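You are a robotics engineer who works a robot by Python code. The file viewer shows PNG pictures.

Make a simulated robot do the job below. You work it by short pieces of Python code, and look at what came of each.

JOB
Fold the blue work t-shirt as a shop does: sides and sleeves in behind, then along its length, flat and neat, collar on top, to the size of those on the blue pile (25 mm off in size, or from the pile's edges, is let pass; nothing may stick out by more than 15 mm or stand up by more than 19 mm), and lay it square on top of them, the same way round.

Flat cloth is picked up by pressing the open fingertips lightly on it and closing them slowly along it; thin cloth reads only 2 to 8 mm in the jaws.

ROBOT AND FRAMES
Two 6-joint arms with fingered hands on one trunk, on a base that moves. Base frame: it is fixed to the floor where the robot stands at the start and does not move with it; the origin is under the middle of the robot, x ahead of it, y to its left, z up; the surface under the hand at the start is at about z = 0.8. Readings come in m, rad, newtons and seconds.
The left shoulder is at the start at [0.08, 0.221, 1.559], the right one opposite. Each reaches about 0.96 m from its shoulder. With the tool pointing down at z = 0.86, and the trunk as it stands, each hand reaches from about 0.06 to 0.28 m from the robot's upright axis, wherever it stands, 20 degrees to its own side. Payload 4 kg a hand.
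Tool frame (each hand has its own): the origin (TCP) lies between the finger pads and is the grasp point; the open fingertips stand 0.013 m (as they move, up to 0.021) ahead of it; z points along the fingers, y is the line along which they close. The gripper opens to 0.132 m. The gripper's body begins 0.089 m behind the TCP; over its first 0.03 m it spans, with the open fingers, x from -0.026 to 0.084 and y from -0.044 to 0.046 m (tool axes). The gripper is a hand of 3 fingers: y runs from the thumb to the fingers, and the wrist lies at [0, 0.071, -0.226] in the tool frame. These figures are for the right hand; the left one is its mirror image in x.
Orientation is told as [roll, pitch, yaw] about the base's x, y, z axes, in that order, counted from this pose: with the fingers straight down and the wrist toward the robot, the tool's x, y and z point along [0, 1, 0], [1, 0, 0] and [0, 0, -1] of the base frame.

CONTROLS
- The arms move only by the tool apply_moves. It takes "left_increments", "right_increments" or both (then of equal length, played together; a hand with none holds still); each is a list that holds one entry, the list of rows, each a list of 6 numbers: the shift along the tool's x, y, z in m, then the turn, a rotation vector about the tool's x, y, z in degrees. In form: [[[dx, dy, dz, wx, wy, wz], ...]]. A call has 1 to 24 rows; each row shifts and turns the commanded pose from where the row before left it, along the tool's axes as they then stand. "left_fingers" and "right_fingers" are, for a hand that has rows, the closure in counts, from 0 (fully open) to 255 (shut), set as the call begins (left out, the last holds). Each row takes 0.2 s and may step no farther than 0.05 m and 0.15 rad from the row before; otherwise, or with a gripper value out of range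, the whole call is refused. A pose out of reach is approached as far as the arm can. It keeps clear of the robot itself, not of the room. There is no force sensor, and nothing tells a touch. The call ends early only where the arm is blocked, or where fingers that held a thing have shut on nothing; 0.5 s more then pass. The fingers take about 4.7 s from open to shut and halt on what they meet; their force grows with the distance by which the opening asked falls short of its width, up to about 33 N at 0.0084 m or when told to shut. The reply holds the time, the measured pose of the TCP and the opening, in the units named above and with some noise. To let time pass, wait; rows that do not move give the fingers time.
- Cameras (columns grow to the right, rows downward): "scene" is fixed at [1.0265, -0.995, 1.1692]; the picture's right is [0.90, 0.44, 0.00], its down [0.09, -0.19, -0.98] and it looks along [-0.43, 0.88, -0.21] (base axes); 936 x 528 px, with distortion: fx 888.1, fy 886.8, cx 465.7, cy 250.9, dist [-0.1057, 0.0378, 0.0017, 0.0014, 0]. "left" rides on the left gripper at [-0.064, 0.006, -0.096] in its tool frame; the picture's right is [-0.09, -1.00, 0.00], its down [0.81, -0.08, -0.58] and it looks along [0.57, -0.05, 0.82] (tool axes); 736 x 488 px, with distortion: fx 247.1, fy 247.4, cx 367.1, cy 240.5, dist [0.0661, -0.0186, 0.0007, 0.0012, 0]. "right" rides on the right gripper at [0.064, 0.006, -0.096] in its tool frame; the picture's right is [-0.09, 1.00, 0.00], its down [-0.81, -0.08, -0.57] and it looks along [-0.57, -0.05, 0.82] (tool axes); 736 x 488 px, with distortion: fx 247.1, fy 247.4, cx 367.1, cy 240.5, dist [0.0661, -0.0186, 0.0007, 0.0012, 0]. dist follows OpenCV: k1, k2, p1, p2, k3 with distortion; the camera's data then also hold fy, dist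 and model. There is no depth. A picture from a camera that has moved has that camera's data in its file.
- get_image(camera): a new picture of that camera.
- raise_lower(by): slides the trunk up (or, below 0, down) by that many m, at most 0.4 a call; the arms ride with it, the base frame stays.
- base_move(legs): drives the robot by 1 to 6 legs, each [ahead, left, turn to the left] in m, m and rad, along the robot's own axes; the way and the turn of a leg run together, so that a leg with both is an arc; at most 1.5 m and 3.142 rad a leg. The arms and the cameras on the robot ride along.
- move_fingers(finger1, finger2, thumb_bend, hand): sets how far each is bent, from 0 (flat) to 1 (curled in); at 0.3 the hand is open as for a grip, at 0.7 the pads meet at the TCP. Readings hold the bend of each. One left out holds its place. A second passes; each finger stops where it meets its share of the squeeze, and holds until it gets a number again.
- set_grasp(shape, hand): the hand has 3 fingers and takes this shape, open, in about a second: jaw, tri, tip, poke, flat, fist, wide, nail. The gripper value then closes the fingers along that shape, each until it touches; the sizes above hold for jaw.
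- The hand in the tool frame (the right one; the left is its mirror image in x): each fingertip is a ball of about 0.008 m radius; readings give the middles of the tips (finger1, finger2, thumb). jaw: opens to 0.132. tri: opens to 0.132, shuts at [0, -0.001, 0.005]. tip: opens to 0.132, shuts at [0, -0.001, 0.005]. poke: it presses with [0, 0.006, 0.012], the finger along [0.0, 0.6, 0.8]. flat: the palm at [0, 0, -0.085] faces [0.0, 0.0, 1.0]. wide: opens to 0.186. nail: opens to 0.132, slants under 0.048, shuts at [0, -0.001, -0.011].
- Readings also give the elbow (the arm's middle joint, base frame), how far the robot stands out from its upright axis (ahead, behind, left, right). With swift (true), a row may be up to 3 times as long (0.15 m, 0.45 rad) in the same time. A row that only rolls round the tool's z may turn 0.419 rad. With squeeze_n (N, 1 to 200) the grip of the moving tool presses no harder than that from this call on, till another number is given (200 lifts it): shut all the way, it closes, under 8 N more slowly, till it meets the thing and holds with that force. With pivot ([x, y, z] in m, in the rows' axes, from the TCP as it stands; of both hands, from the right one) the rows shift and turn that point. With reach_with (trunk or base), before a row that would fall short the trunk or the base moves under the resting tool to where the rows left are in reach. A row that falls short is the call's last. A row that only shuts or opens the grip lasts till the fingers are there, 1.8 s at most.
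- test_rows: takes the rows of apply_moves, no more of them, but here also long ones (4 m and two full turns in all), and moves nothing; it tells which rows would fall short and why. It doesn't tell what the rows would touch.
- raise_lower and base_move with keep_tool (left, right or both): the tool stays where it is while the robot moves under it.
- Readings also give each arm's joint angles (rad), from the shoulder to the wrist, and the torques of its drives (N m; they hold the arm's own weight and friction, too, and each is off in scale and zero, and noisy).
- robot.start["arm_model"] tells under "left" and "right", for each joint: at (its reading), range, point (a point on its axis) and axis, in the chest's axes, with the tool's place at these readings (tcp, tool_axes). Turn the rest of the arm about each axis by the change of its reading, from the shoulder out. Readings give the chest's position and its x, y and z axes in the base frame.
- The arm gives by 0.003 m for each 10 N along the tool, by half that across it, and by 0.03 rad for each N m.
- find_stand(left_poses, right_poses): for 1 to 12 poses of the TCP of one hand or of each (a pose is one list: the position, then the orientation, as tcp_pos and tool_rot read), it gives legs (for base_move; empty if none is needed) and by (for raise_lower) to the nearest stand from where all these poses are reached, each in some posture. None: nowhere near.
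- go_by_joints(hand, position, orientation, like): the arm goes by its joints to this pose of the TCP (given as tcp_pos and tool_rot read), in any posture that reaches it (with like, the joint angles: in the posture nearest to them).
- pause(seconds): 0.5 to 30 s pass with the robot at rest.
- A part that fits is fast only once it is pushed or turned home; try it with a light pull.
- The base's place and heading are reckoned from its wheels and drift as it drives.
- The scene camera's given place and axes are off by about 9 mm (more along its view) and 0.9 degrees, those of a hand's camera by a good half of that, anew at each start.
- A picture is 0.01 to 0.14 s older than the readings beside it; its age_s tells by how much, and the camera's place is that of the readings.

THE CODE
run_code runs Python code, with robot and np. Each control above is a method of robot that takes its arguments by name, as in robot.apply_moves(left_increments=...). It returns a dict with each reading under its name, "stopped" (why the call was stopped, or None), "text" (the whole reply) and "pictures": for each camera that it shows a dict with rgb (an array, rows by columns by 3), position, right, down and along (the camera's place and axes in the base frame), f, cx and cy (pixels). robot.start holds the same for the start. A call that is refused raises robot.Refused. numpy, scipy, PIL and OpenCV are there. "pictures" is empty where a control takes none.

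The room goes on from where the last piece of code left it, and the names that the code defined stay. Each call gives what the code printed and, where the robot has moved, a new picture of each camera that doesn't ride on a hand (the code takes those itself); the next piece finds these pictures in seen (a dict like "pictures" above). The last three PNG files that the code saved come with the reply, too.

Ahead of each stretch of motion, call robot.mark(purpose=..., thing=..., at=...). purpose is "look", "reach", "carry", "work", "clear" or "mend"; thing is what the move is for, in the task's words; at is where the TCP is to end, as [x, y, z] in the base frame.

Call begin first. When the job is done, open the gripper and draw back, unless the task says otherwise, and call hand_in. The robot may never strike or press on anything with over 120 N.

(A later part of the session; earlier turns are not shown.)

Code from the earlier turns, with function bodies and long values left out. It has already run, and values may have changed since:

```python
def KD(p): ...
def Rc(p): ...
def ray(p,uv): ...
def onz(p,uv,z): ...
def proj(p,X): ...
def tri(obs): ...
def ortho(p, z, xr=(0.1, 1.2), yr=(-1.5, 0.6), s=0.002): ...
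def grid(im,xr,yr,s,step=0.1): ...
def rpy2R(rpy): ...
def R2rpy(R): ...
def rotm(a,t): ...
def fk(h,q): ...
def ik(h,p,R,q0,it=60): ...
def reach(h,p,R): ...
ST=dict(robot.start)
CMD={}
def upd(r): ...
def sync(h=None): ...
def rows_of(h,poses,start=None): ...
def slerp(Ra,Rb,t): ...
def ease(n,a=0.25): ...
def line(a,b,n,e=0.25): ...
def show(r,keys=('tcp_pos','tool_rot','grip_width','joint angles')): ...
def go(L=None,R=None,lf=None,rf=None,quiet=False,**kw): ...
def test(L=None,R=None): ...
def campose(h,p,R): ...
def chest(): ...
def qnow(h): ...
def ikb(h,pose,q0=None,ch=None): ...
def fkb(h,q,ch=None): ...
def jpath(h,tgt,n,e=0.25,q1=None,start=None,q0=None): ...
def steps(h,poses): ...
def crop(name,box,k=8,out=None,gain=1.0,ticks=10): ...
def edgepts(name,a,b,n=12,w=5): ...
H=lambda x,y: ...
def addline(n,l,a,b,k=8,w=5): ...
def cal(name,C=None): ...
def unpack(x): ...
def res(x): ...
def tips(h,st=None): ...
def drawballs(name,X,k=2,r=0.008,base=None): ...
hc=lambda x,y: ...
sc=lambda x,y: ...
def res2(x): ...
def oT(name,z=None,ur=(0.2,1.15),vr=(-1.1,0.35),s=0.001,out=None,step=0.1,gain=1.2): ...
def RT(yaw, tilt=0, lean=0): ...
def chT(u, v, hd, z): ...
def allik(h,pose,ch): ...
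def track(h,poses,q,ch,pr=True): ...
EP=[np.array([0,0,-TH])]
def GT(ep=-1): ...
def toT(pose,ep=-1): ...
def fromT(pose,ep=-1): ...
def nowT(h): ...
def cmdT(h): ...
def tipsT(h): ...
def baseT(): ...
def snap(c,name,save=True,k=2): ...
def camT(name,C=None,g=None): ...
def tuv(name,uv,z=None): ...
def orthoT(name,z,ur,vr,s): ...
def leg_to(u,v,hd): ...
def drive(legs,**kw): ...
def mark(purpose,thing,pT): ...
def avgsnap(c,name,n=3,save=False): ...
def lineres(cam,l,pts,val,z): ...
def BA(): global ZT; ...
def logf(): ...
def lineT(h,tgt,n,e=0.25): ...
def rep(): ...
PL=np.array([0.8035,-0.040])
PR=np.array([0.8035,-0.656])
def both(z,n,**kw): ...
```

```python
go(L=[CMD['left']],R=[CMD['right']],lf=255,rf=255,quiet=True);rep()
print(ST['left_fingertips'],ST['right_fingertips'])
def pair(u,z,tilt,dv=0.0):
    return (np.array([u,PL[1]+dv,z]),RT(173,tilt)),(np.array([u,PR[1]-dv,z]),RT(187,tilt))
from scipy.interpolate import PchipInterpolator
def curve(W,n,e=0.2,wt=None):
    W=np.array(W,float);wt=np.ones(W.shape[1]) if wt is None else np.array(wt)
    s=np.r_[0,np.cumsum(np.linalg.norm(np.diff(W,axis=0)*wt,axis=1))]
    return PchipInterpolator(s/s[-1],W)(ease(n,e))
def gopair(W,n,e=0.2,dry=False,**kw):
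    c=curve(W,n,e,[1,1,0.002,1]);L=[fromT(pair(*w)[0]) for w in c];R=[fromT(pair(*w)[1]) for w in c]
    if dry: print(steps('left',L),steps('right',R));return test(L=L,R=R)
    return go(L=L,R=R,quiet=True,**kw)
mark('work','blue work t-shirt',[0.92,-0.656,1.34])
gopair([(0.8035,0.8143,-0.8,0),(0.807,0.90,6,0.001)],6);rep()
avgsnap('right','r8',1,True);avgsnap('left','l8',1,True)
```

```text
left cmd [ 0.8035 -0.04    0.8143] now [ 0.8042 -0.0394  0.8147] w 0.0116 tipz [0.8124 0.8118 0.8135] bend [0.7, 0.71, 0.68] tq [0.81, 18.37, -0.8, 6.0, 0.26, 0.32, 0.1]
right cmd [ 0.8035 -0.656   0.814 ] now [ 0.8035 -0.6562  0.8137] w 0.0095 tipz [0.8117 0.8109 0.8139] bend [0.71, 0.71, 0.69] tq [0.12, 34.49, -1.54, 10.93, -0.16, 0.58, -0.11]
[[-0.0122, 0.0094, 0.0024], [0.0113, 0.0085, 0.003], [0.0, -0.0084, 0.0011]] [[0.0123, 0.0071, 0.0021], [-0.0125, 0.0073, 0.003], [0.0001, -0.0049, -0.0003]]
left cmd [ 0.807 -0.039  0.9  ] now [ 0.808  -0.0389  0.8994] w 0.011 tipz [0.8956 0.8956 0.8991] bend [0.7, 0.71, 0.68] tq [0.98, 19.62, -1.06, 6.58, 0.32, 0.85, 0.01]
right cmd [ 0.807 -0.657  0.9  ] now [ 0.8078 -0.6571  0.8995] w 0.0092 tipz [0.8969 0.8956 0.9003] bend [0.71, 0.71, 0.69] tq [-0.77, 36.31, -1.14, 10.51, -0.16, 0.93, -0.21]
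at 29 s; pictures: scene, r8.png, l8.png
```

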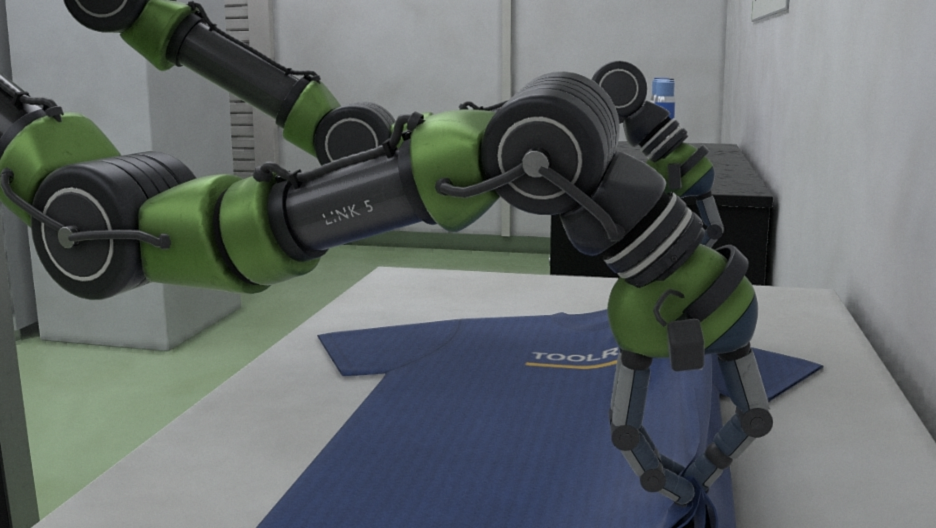

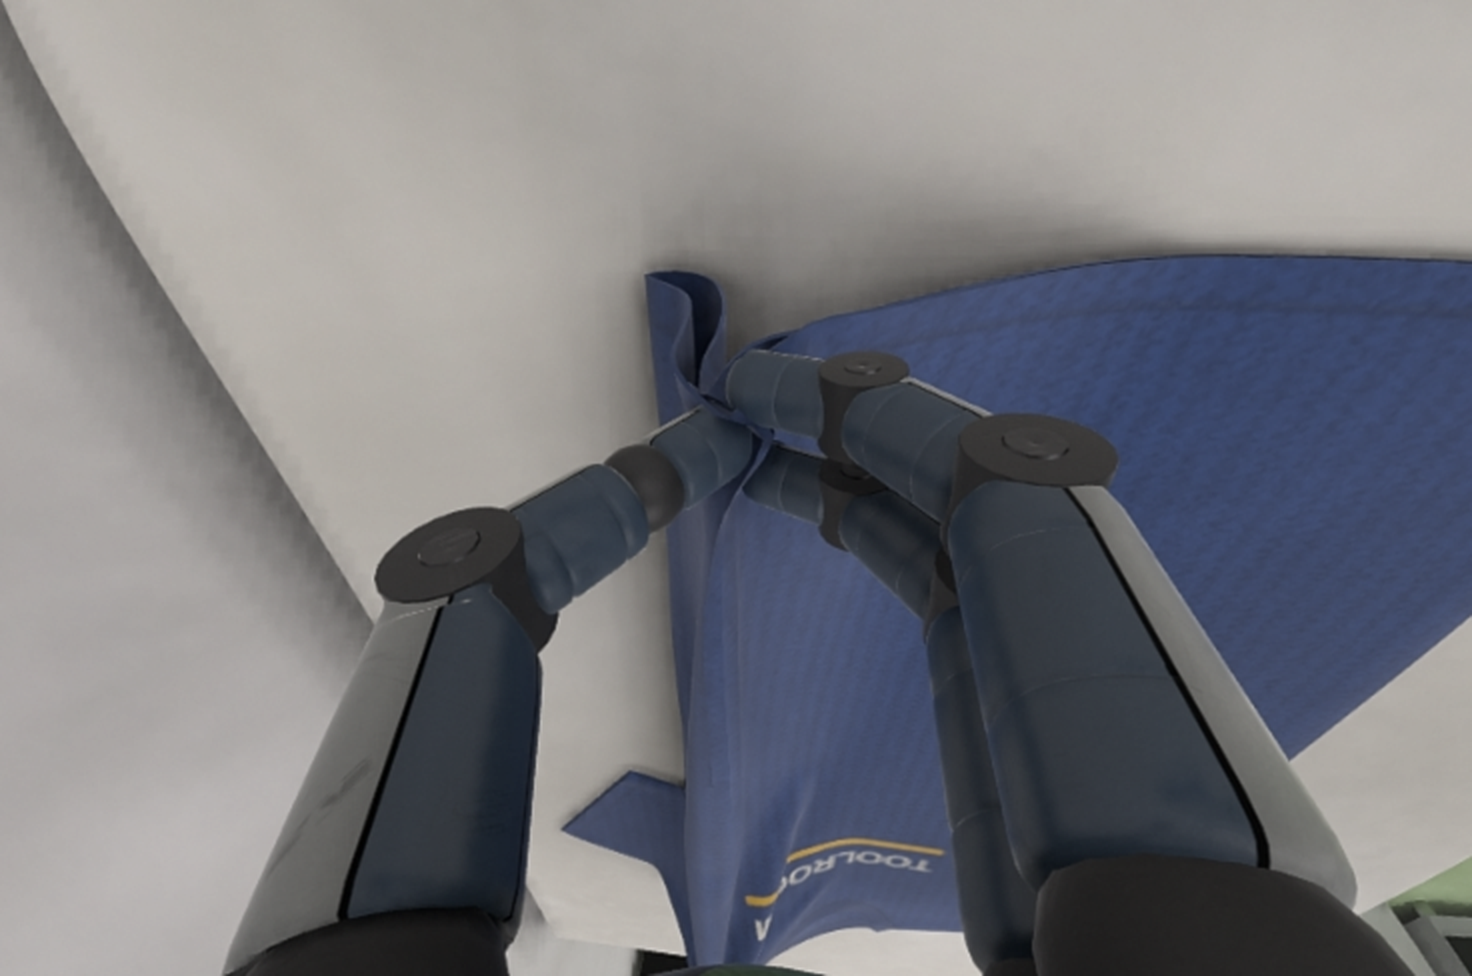

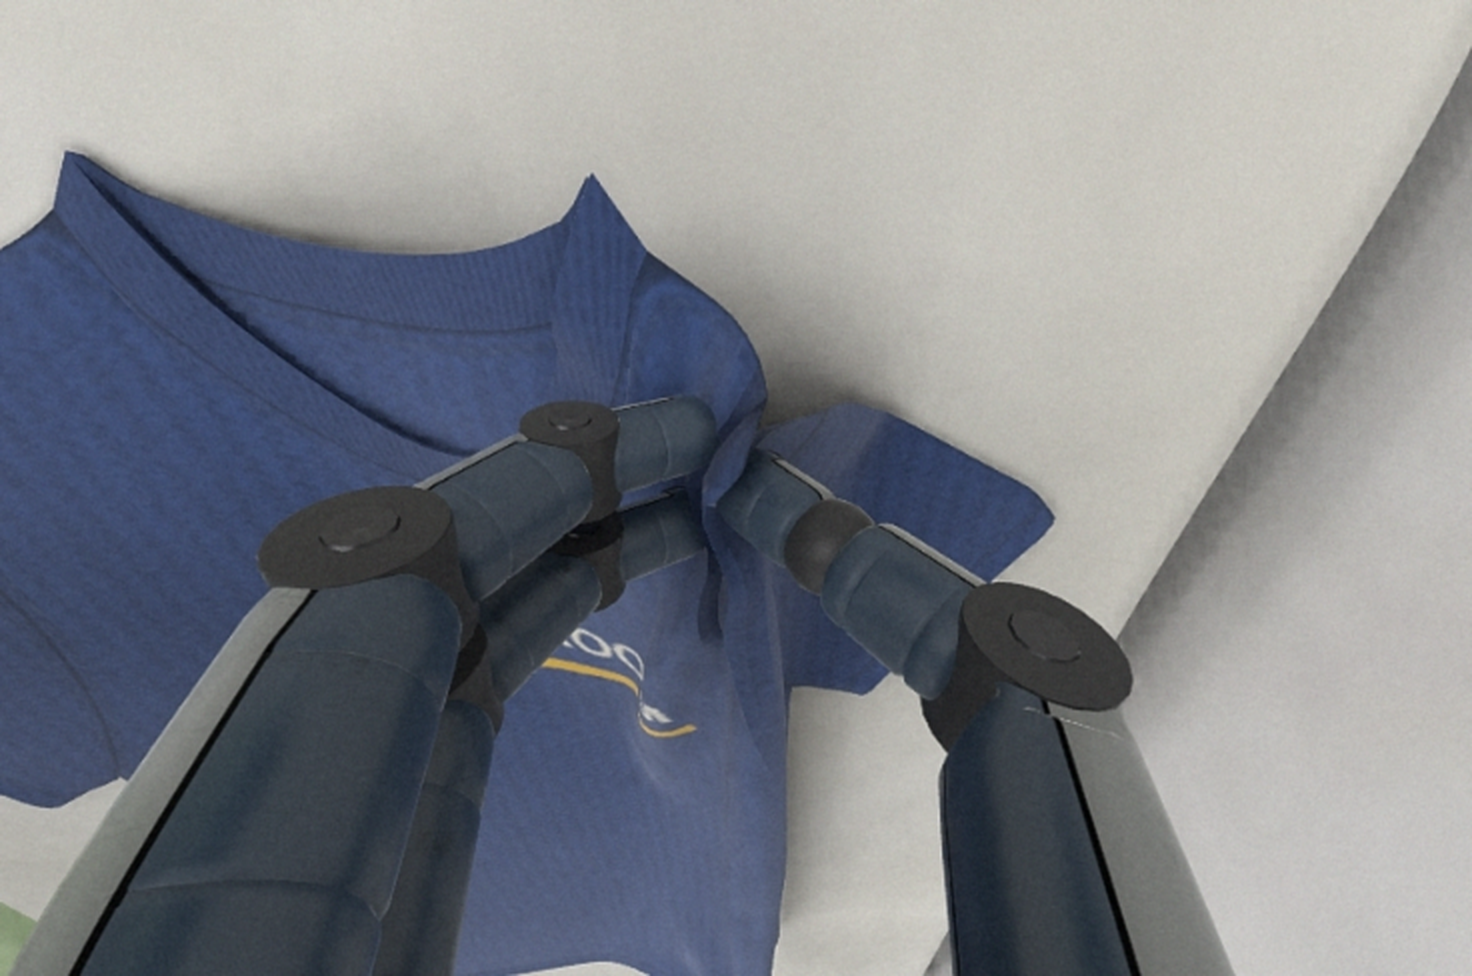

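```python
W=[(0.807,0.90,6,0.001),(0.825,1.02,18,0.001),(0.86,1.17,33,0.001),(0.915,1.335,48,0.001)]
r=gopair(W,17,0.25,dry=True)
if 'every row' in r['text'] and 'fall short' not in r['text']:
    gopair(W,17,0.25);rep()
    avgsnap('right','r9',0,True);avgsnap('left','l9',0,True)
```

```text
(np.float64(0.0323), np.float64(0.056)) (np.float64(0.0323), np.float64(0.056))
every row is in reach
left fingertips at the last pose, as now bent (base frame): [[0.895, 0.18, 1.327], [0.9, 0.156, 1.326], [0.907, 0.168, 1.34]]
right fingertips at the last pose, as now bent (base frame): [[1.039, -0.447, 1.329], [1.033, -0.424, 1.326], [1.041, -0.433, 1.338]]
left cmd [ 0.915 -0.039  1.335] now [ 0.9157 -0.0399  1.3352] w 0.0106 tipz [1.3283 1.3263 1.3407] bend [0.71, 0.71, 0.68] tq [0.87, 20.65, -0.49, 6.8, 0.11, 1.28, 0.03]
right cmd [ 0.915 -0.657  1.335] now [ 0.9168 -0.6567  1.3344] w 0.0091 tipz [1.3294 1.3259 1.3382] bend [0.71, 0.71, 0.69] tq [0.1, 38.75, -1.04, 9.85, -0.13, 1.4, -0.07]
at 35 s; pictures: scene, r9.png, l9.png
```

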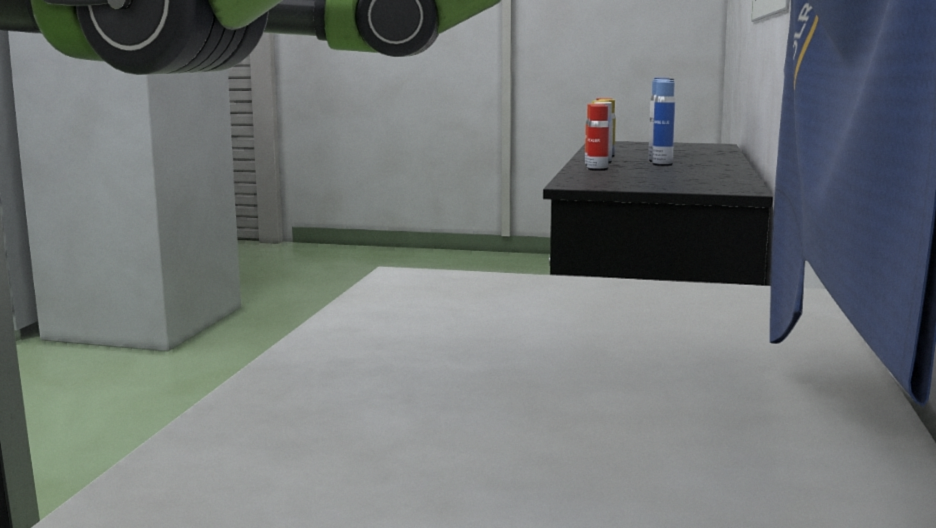

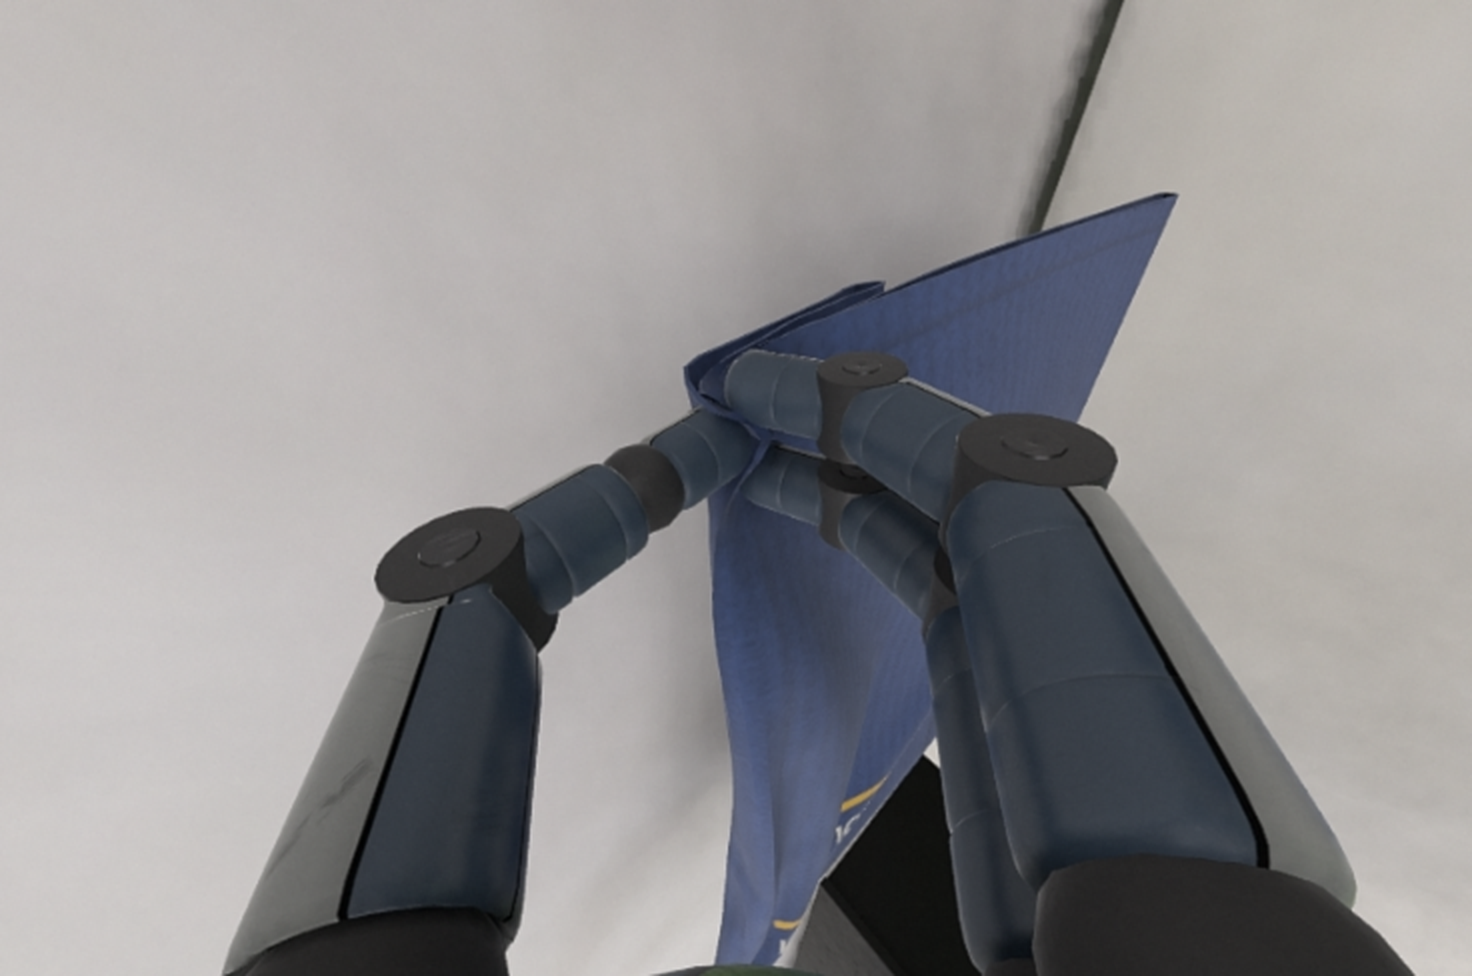

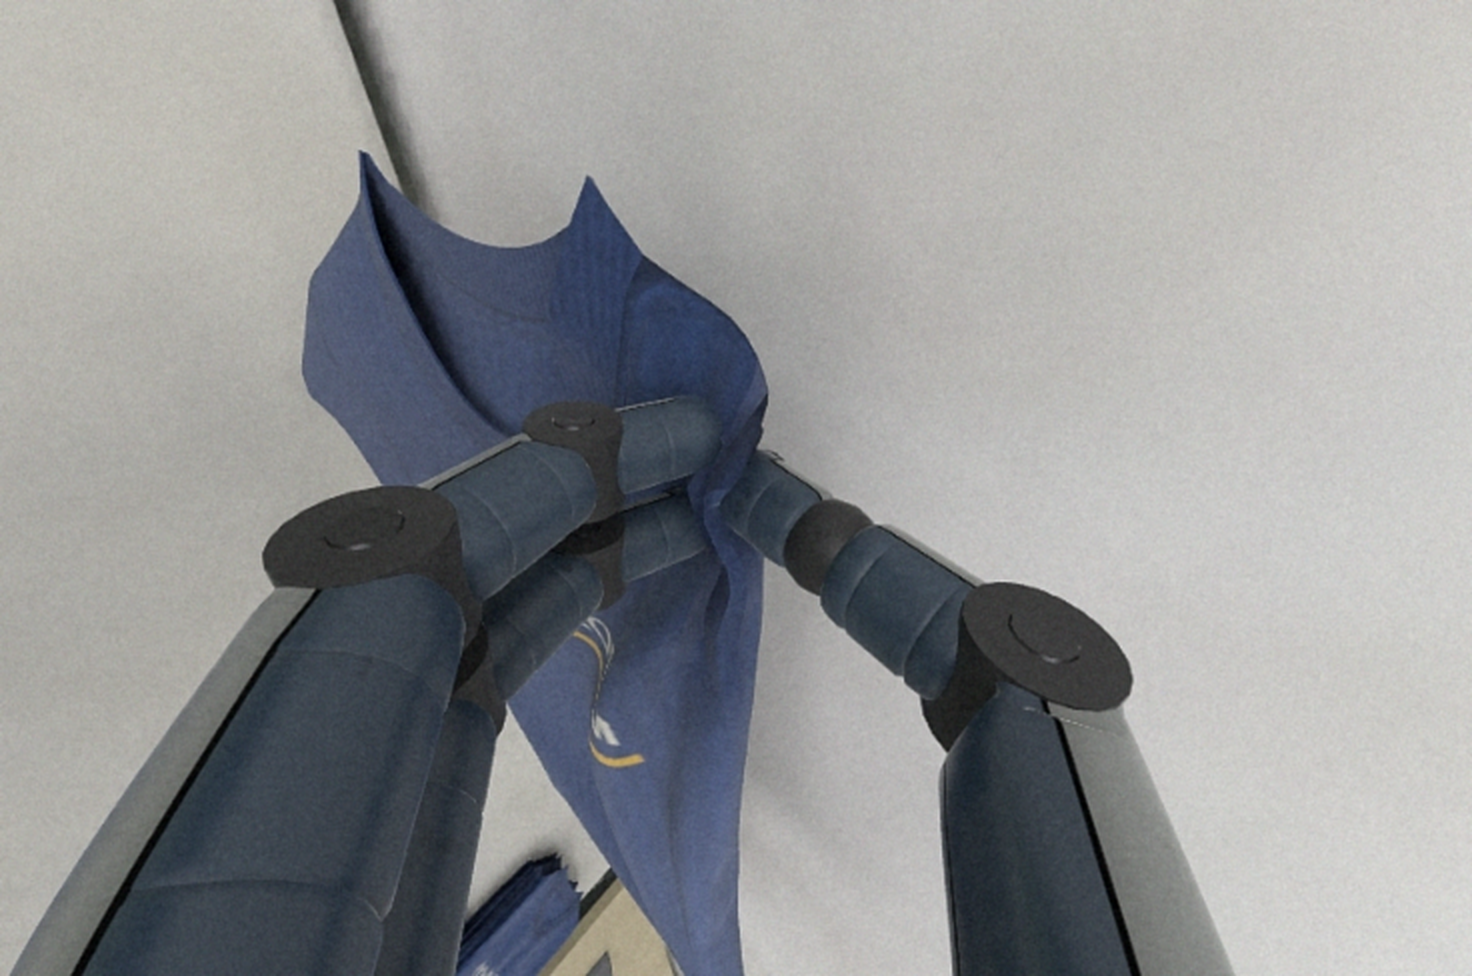

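```python
snap('scene','s9',False)
print('hem corner',tri([(camT('r9'),H(1177,194)),(camT('s9'),(918,403))]))
def onv(name,uv,v):
    c=camT(name);d=ray(c,[uv])[0];o=c['position'];return o+d*(v-o[1])/d[1]
def onu(name,uv,u):
    c=camT(name);d=ray(c,[uv])[0];o=c['position'];return o+d*(u-o[0])/d[0]
print('underarm',onv('s9',(805,260),-0.265),'tip',onv('s9',(775,343),-0.16))
print('flap corner',onv('r9',H(884,283),-0.68))
```

```text
hem corner (array([ 0.93075408, -0.67917437,  0.97173982]), [0.002032550793999551, 0.0020325507939990884])
underarm [ 0.92741974 -0.265       0.96049687] tip [ 0.91783277 -0.16        0.83541756]
flap corner [ 0.91937383 -0.68        1.27946164]
at 35 s; pictures: none, as the robot has not moved
```

```python
mark('work','blue work t-shirt',[0.37,-0.658,0.825])
W=[(0.915,1.335,48,0.001),(0.885,1.305,47,0.0015),(0.825,1.27,46,0.002),(0.75,1.195,44,0.002),(0.665,1.11,42,0.002)]
gopair(W,14,0.25);rep()
avgsnap('right','r10',0,True);avgsnap('left','l10',0,True)
```

```text
left cmd [ 0.665 -0.038  1.11 ] now [ 0.6647 -0.039   1.1095] w 0.0106 tipz [1.1028 1.101  1.1143] bend [0.71, 0.71, 0.68] tq [0.54, 13.9, -1.06, 4.28, 0.24, 1.18, 0.06]
right cmd [ 0.665 -0.658  1.11 ] now [ 0.6657 -0.6575  1.1097] w 0.009 tipz [1.1048 1.1016 1.1132] bend [0.71, 0.71, 0.69] tq [-0.69, 23.95, -1.52, 8.05, -0.25, 1.34, -0.25]
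at 39 s; pictures: scene, r10.png, l10.png
```

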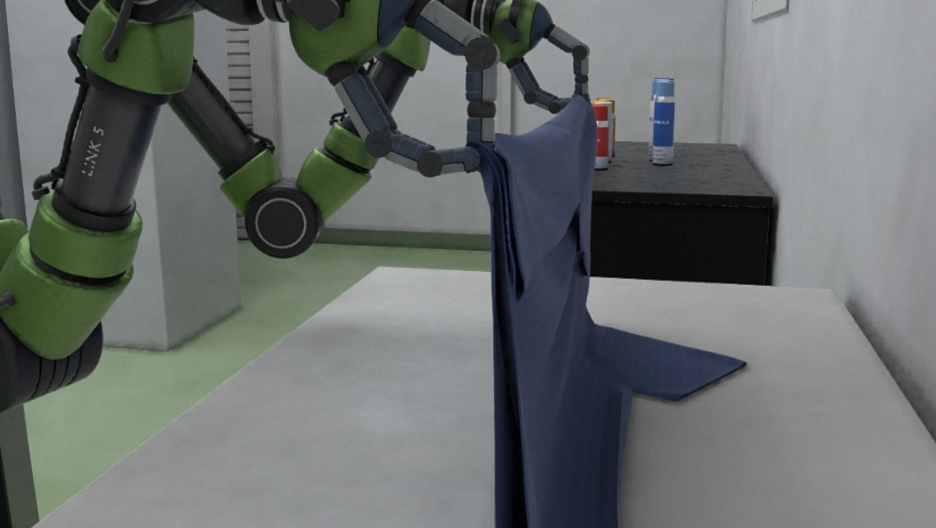

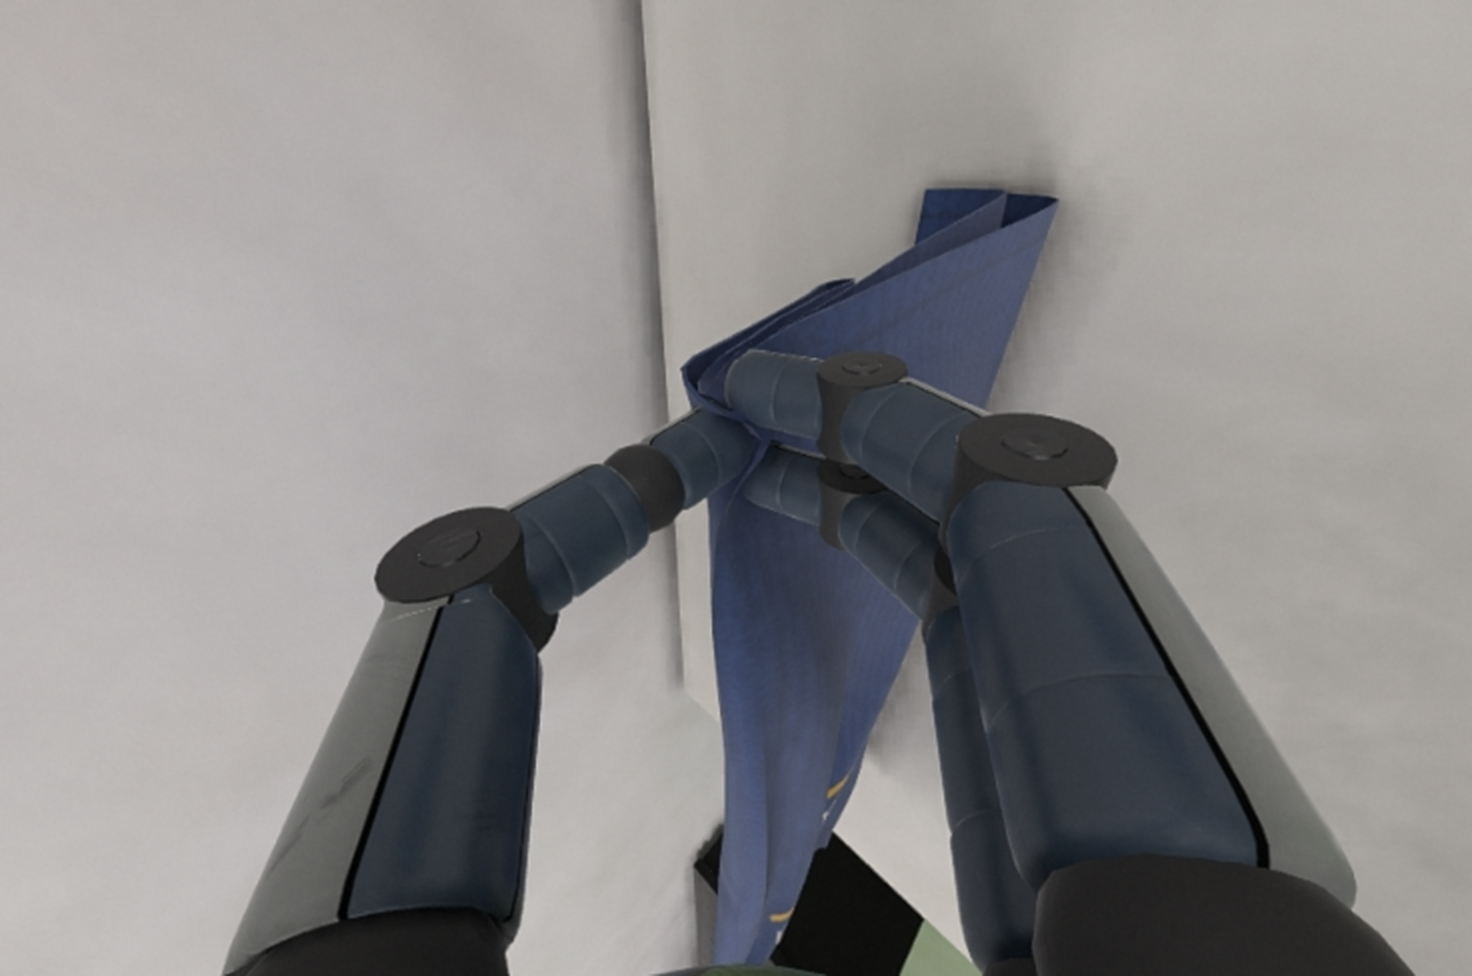

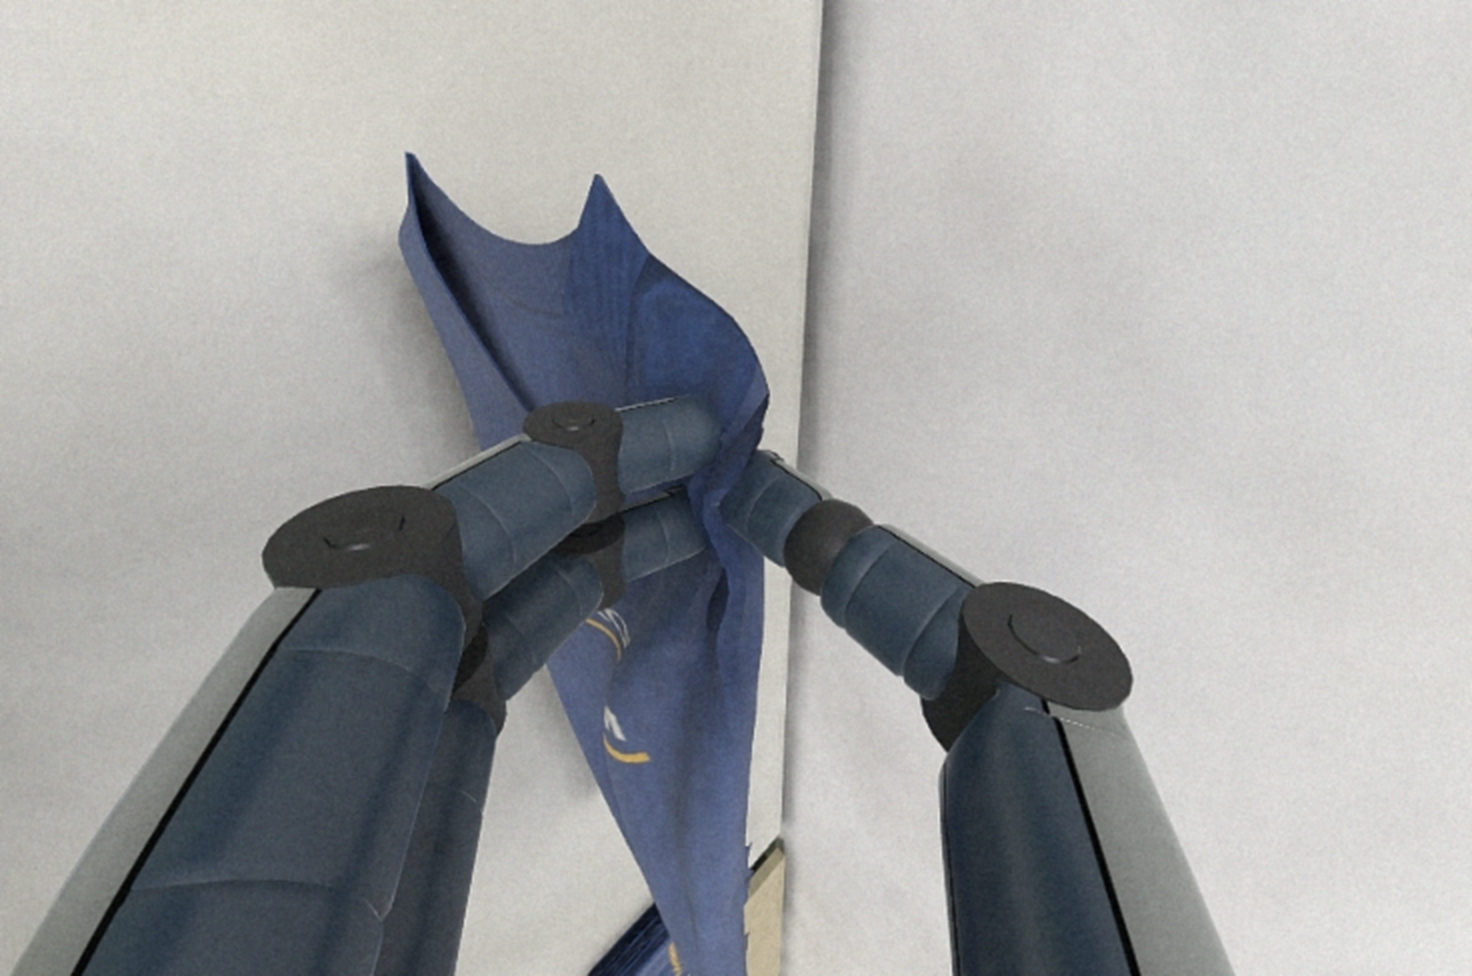

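```python
snap('scene','s10',False)
print(tuv('s10',[(746,364),(680,401),(632,391)]).round(3), tuv('r10',[H(927,189)]).round(3))
crop('s10',(440,80,660,420),3,gain=1.5)
W=[(0.665,1.11,42,0.002),(0.52,0.965,36,0.005),(0.375,0.825,30,0.005)]
gopair(W,16,0.25,dry=True);
```

```text
[[ 0.887 -0.153  0.805]
 [ 0.809 -0.286  0.805]
 [ 0.757 -0.267  0.805]] [[ 0.767 -0.676  0.805]]
(np.float64(0.0309), np.float64(0.016)) (np.float64(0.0309), np.float64(0.016))
left hand would fall short: row 13, 14, 15, 16 (row 13: the arm would meet the robot's body; short by 0.015 m and 0.0 rad; the last pose is in reach with the trunk moved by 0.3 m; with reach_with the robot looks for a place from which the rows are in reach)
right hand would fall short: row 13, 14, 15, 16 (row 13: the arm would meet the robot's body; short by 0.03 m and 0.017 rad; the last pose is in reach with the trunk moved by 0.3 m; with reach_with the robot looks for a place from which the rows are in reach)
left fingertips at the last pose, as now bent (base frame): [[0.367, 0.063, 0.818], [0.37, 0.039, 0.817], [0.382, 0.052, 0.827]]
right fingertips at the last pose, as now bent (base frame): [[0.512, -0.57, 0.821], [0.504, -0.548, 0.818], [0.516, -0.556, 0.827]]
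at 39 s; pictures: scene, crop_s10.png
```

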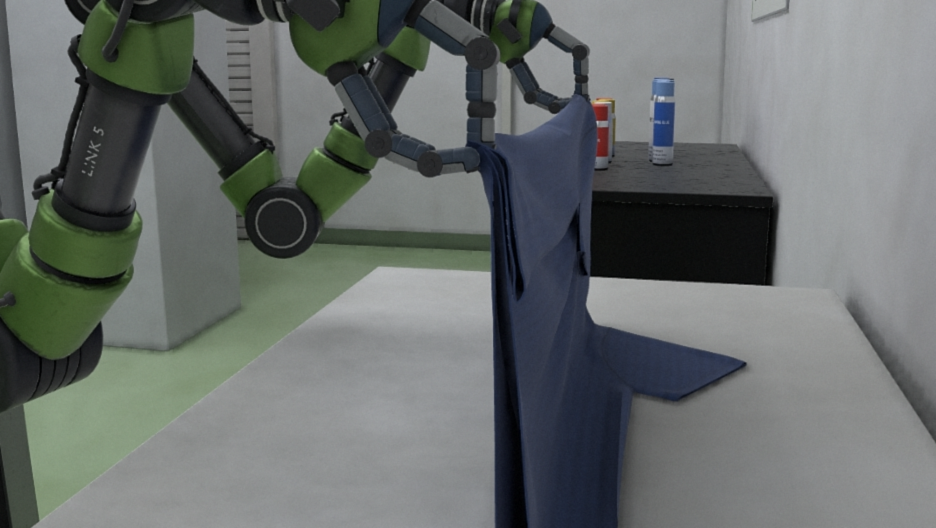

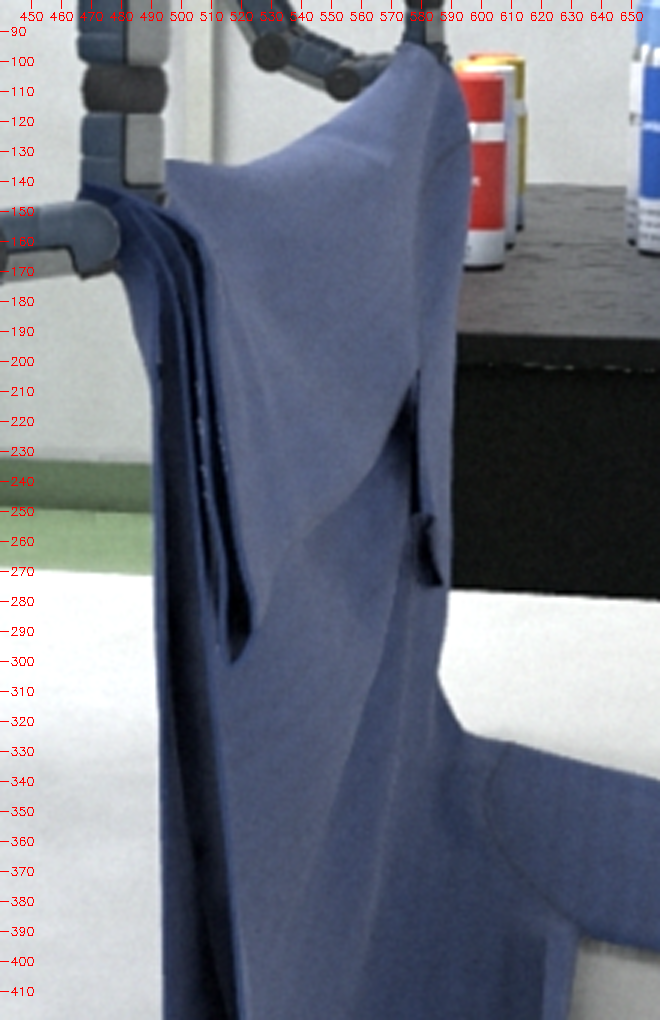

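```python
before=(cmdT('left'),cmdT('right'))
r=drive([[-0.17,0,0]],keep_tool='both');rep()
print(nowT('left')[0]-before[0][0],nowT('right')[0]-before[1][0])
W=[(0.665,1.11,42,0.002),(0.52,0.975,38,0.004),(0.36,0.829,33,0.005)]
gopair(W,16,0.25,dry=True);
```

```text
t 43.5 stopped None base [-0.0962, -0.39, 0.243] chest [-0.092, -0.3865, 1.2594]
  left [[0.6576, 0.1148, 1.1085], [-0.113, 0.728, -3.073], 0.0106, [0.175, 0.803, 0.0, 1.518, 0.321, -0.918, 2.82]]
  right [[0.798, -0.4872, 1.1088], [0.108, 0.722, -2.752], 0.009, [0.164, 0.792, 0.0, 1.545, 0.29, -0.932, 2.85]]
baseT [-0.1806 -0.3624  0.0195]
left cmd [ 0.6663 -0.0373  1.1085] now [ 0.6663 -0.0373  1.1085] w 0.0106 tipz [1.1018 1.1    1.1133] bend [0.71, 0.71, 0.68] tq [1.0, 17.45, -1.23, 7.07, 0.17, 1.32, 0.16]
right cmd [ 0.6698 -0.6554  1.1088] now [ 0.6698 -0.6554  1.1088] w 0.009 tipz [1.1033 1.1007 1.1123] bend [0.71, 0.71, 0.69] tq [-0.04, 33.96, -1.22, 10.56, -0.09, 1.26, -0.17]
[ 0.00133956  0.00070181 -0.0015    ] [ 0.00480467  0.00255608 -0.0012    ]
(np.float64(0.0315), np.float64(0.013)) (np.float64(0.0315), np.float64(0.013))
every row is in reach
left fingertips at the last pose, as now bent (base frame): [[0.352, 0.062, 0.823], [0.355, 0.038, 0.822], [0.366, 0.051, 0.833]]
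right fingertips at the last pose, as now bent (base frame): [[0.497, -0.574, 0.824], [0.489, -0.551, 0.821], [0.501, -0.559, 0.831]]
at 44 s; pictures: scene
```

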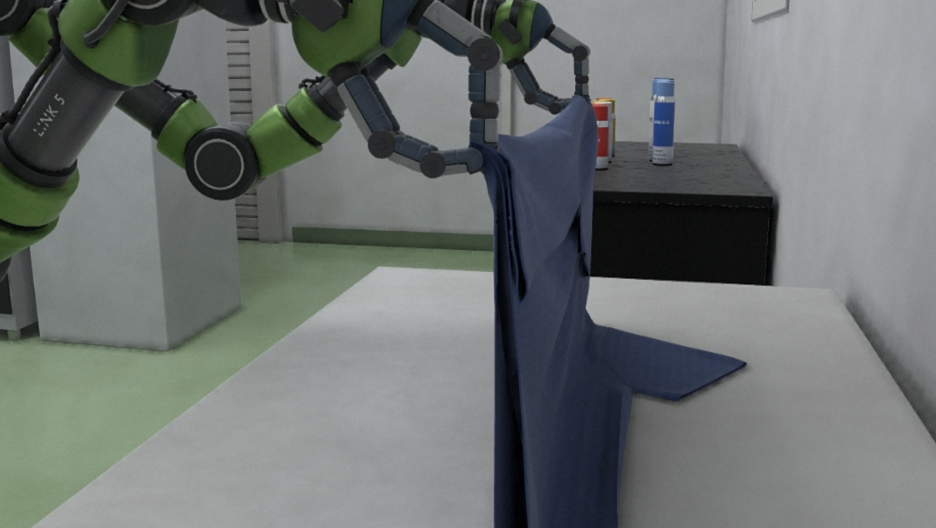

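```python
EP[-1]=EP[-1]+np.array([-0.0015,0.0015,-0.003]);print(nowT('left')[0],nowT('right')[0])
W=[(0.666,1.109,42,0.002),(0.58,1.035,40,0.004),(0.50,0.955,37,0.005)]
gopair(W,10,0.25);rep()
avgsnap('right','r11',0,True);avgsnap('left','l11',0,True)
```

```text
[ 0.6647351  -0.03779809  1.1085    ] [ 0.66634576 -0.65595145  1.1088    ]
left cmd [ 0.5   -0.035  0.955] now [ 0.5001 -0.0341  0.9553] w 0.0106 tipz [0.9488 0.9473 0.9594] bend [0.71, 0.71, 0.68] tq [1.89, 12.61, -0.7, 6.79, 0.32, 1.28, -0.1]
right cmd [ 0.5   -0.661  0.955] now [ 0.4998 -0.6613  0.955 ] w 0.0089 tipz [0.9498 0.9473 0.9582] bend [0.71, 0.71, 0.69] tq [0.13, 22.72, -0.98, 10.55, -0.16, 1.35, -0.23]
at 48 s; pictures: scene, r11.png, l11.png
```

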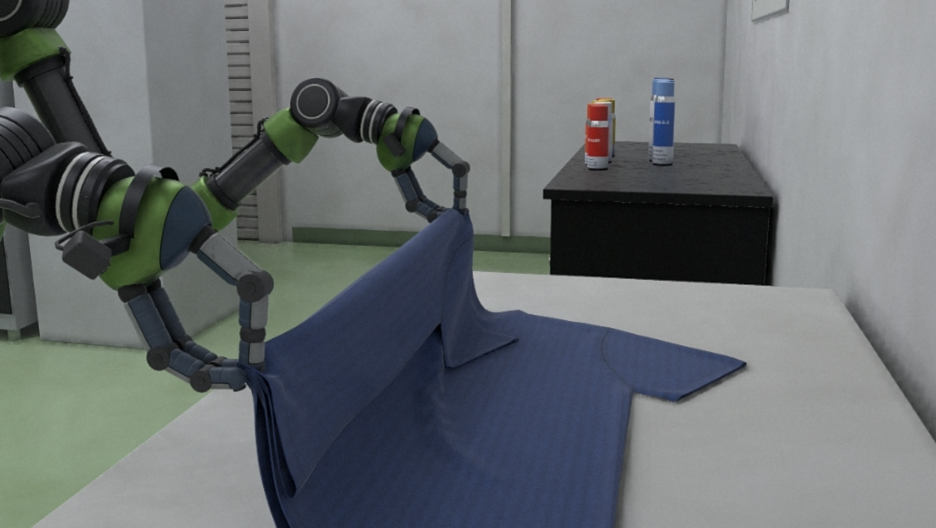

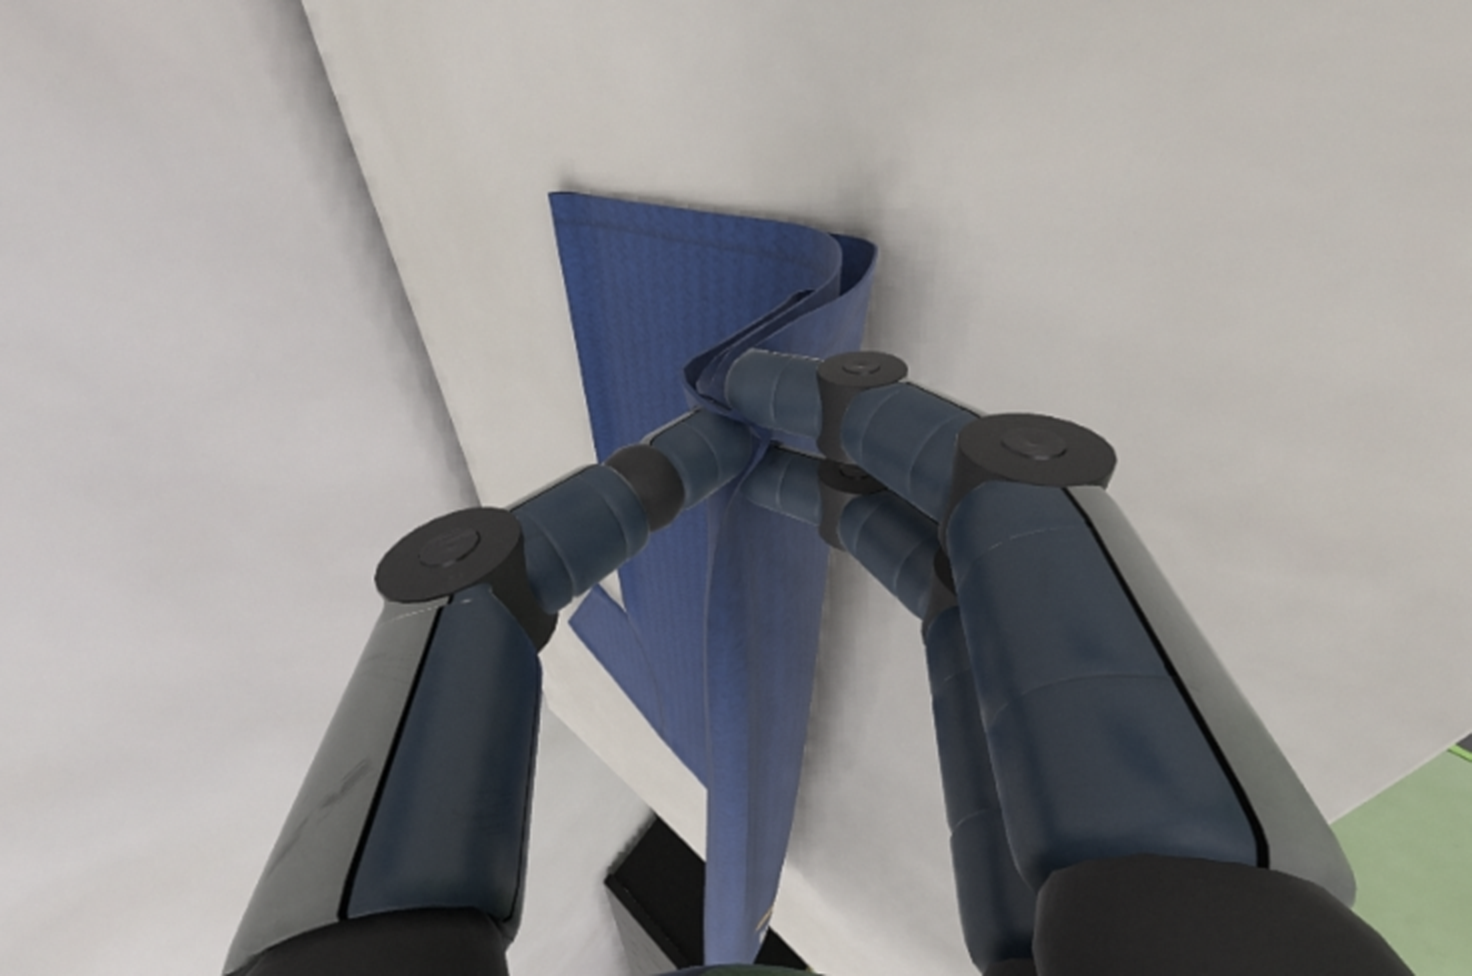

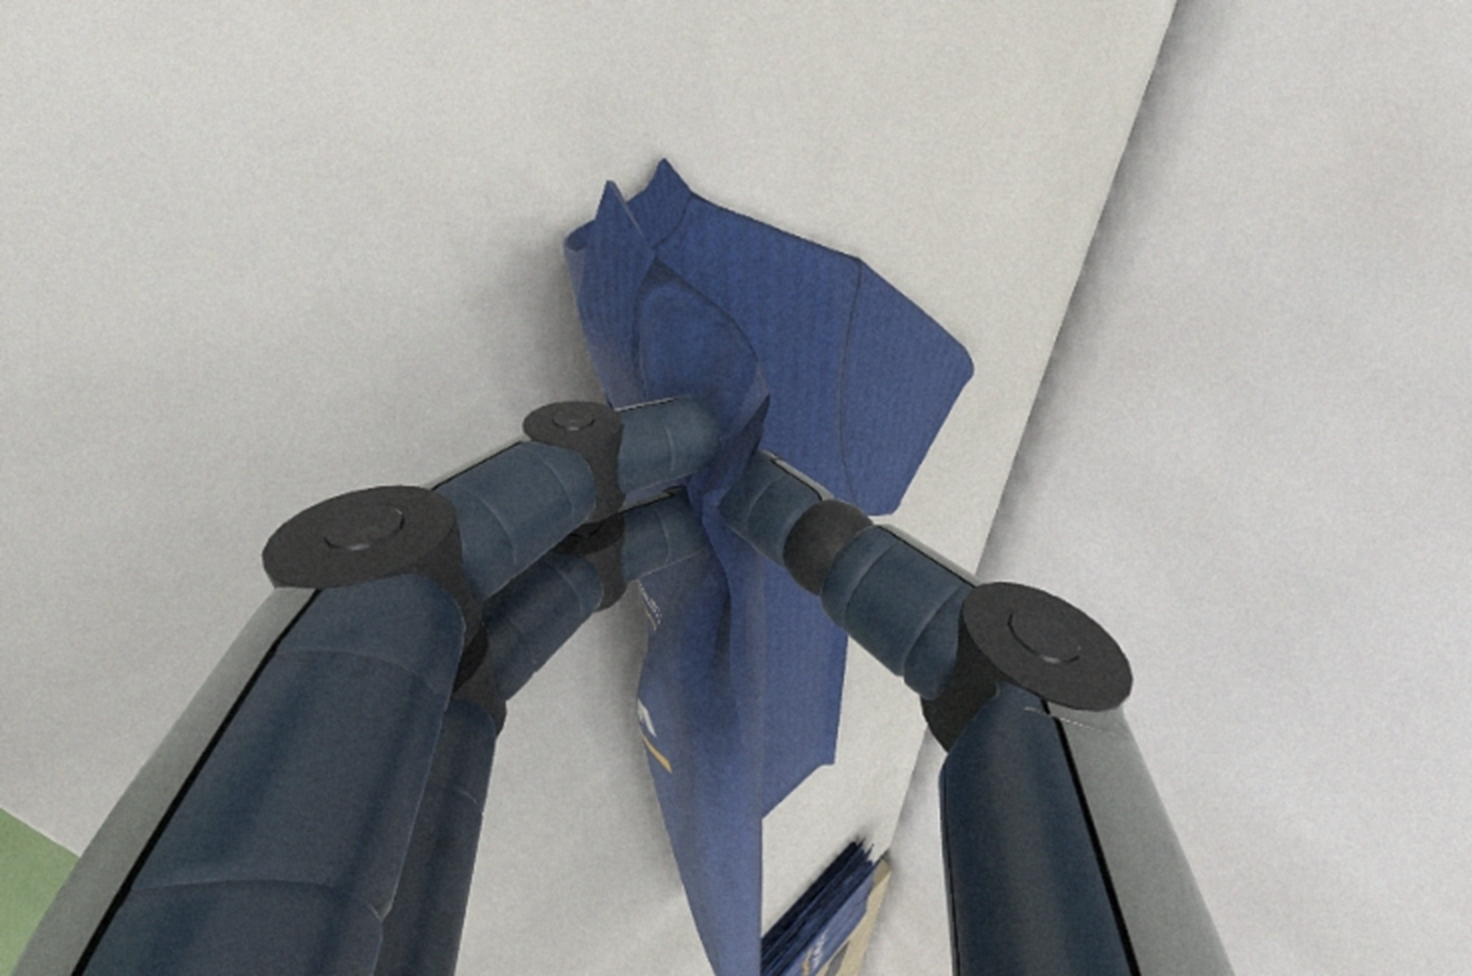

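```python
W=[(0.50,0.955,37,0.005),(0.42,0.875,35,0.005),(0.362,0.828,33,0.004)]
gopair(W,9,0.3);rep()
avgsnap('right','r12',0,True);avgsnap('left','l12',0,True)
```

```text
left cmd [ 0.362 -0.036  0.828] now [ 0.3624 -0.035   0.8288] w 0.0106 tipz [0.8226 0.8213 0.8324] bend [0.71, 0.71, 0.68] tq [0.92, 5.84, -1.41, 7.46, 0.36, 0.95, 0.01]
right cmd [ 0.362 -0.66   0.828] now [ 0.3618 -0.6598  0.8277] w 0.0089 tipz [0.8226 0.8205 0.8306] bend [0.71, 0.71, 0.69] tq [-0.13, 10.9, -1.51, 11.69, -0.08, 0.86, -0.1]
at 51 s; pictures: scene, r12.png, l12.png
```

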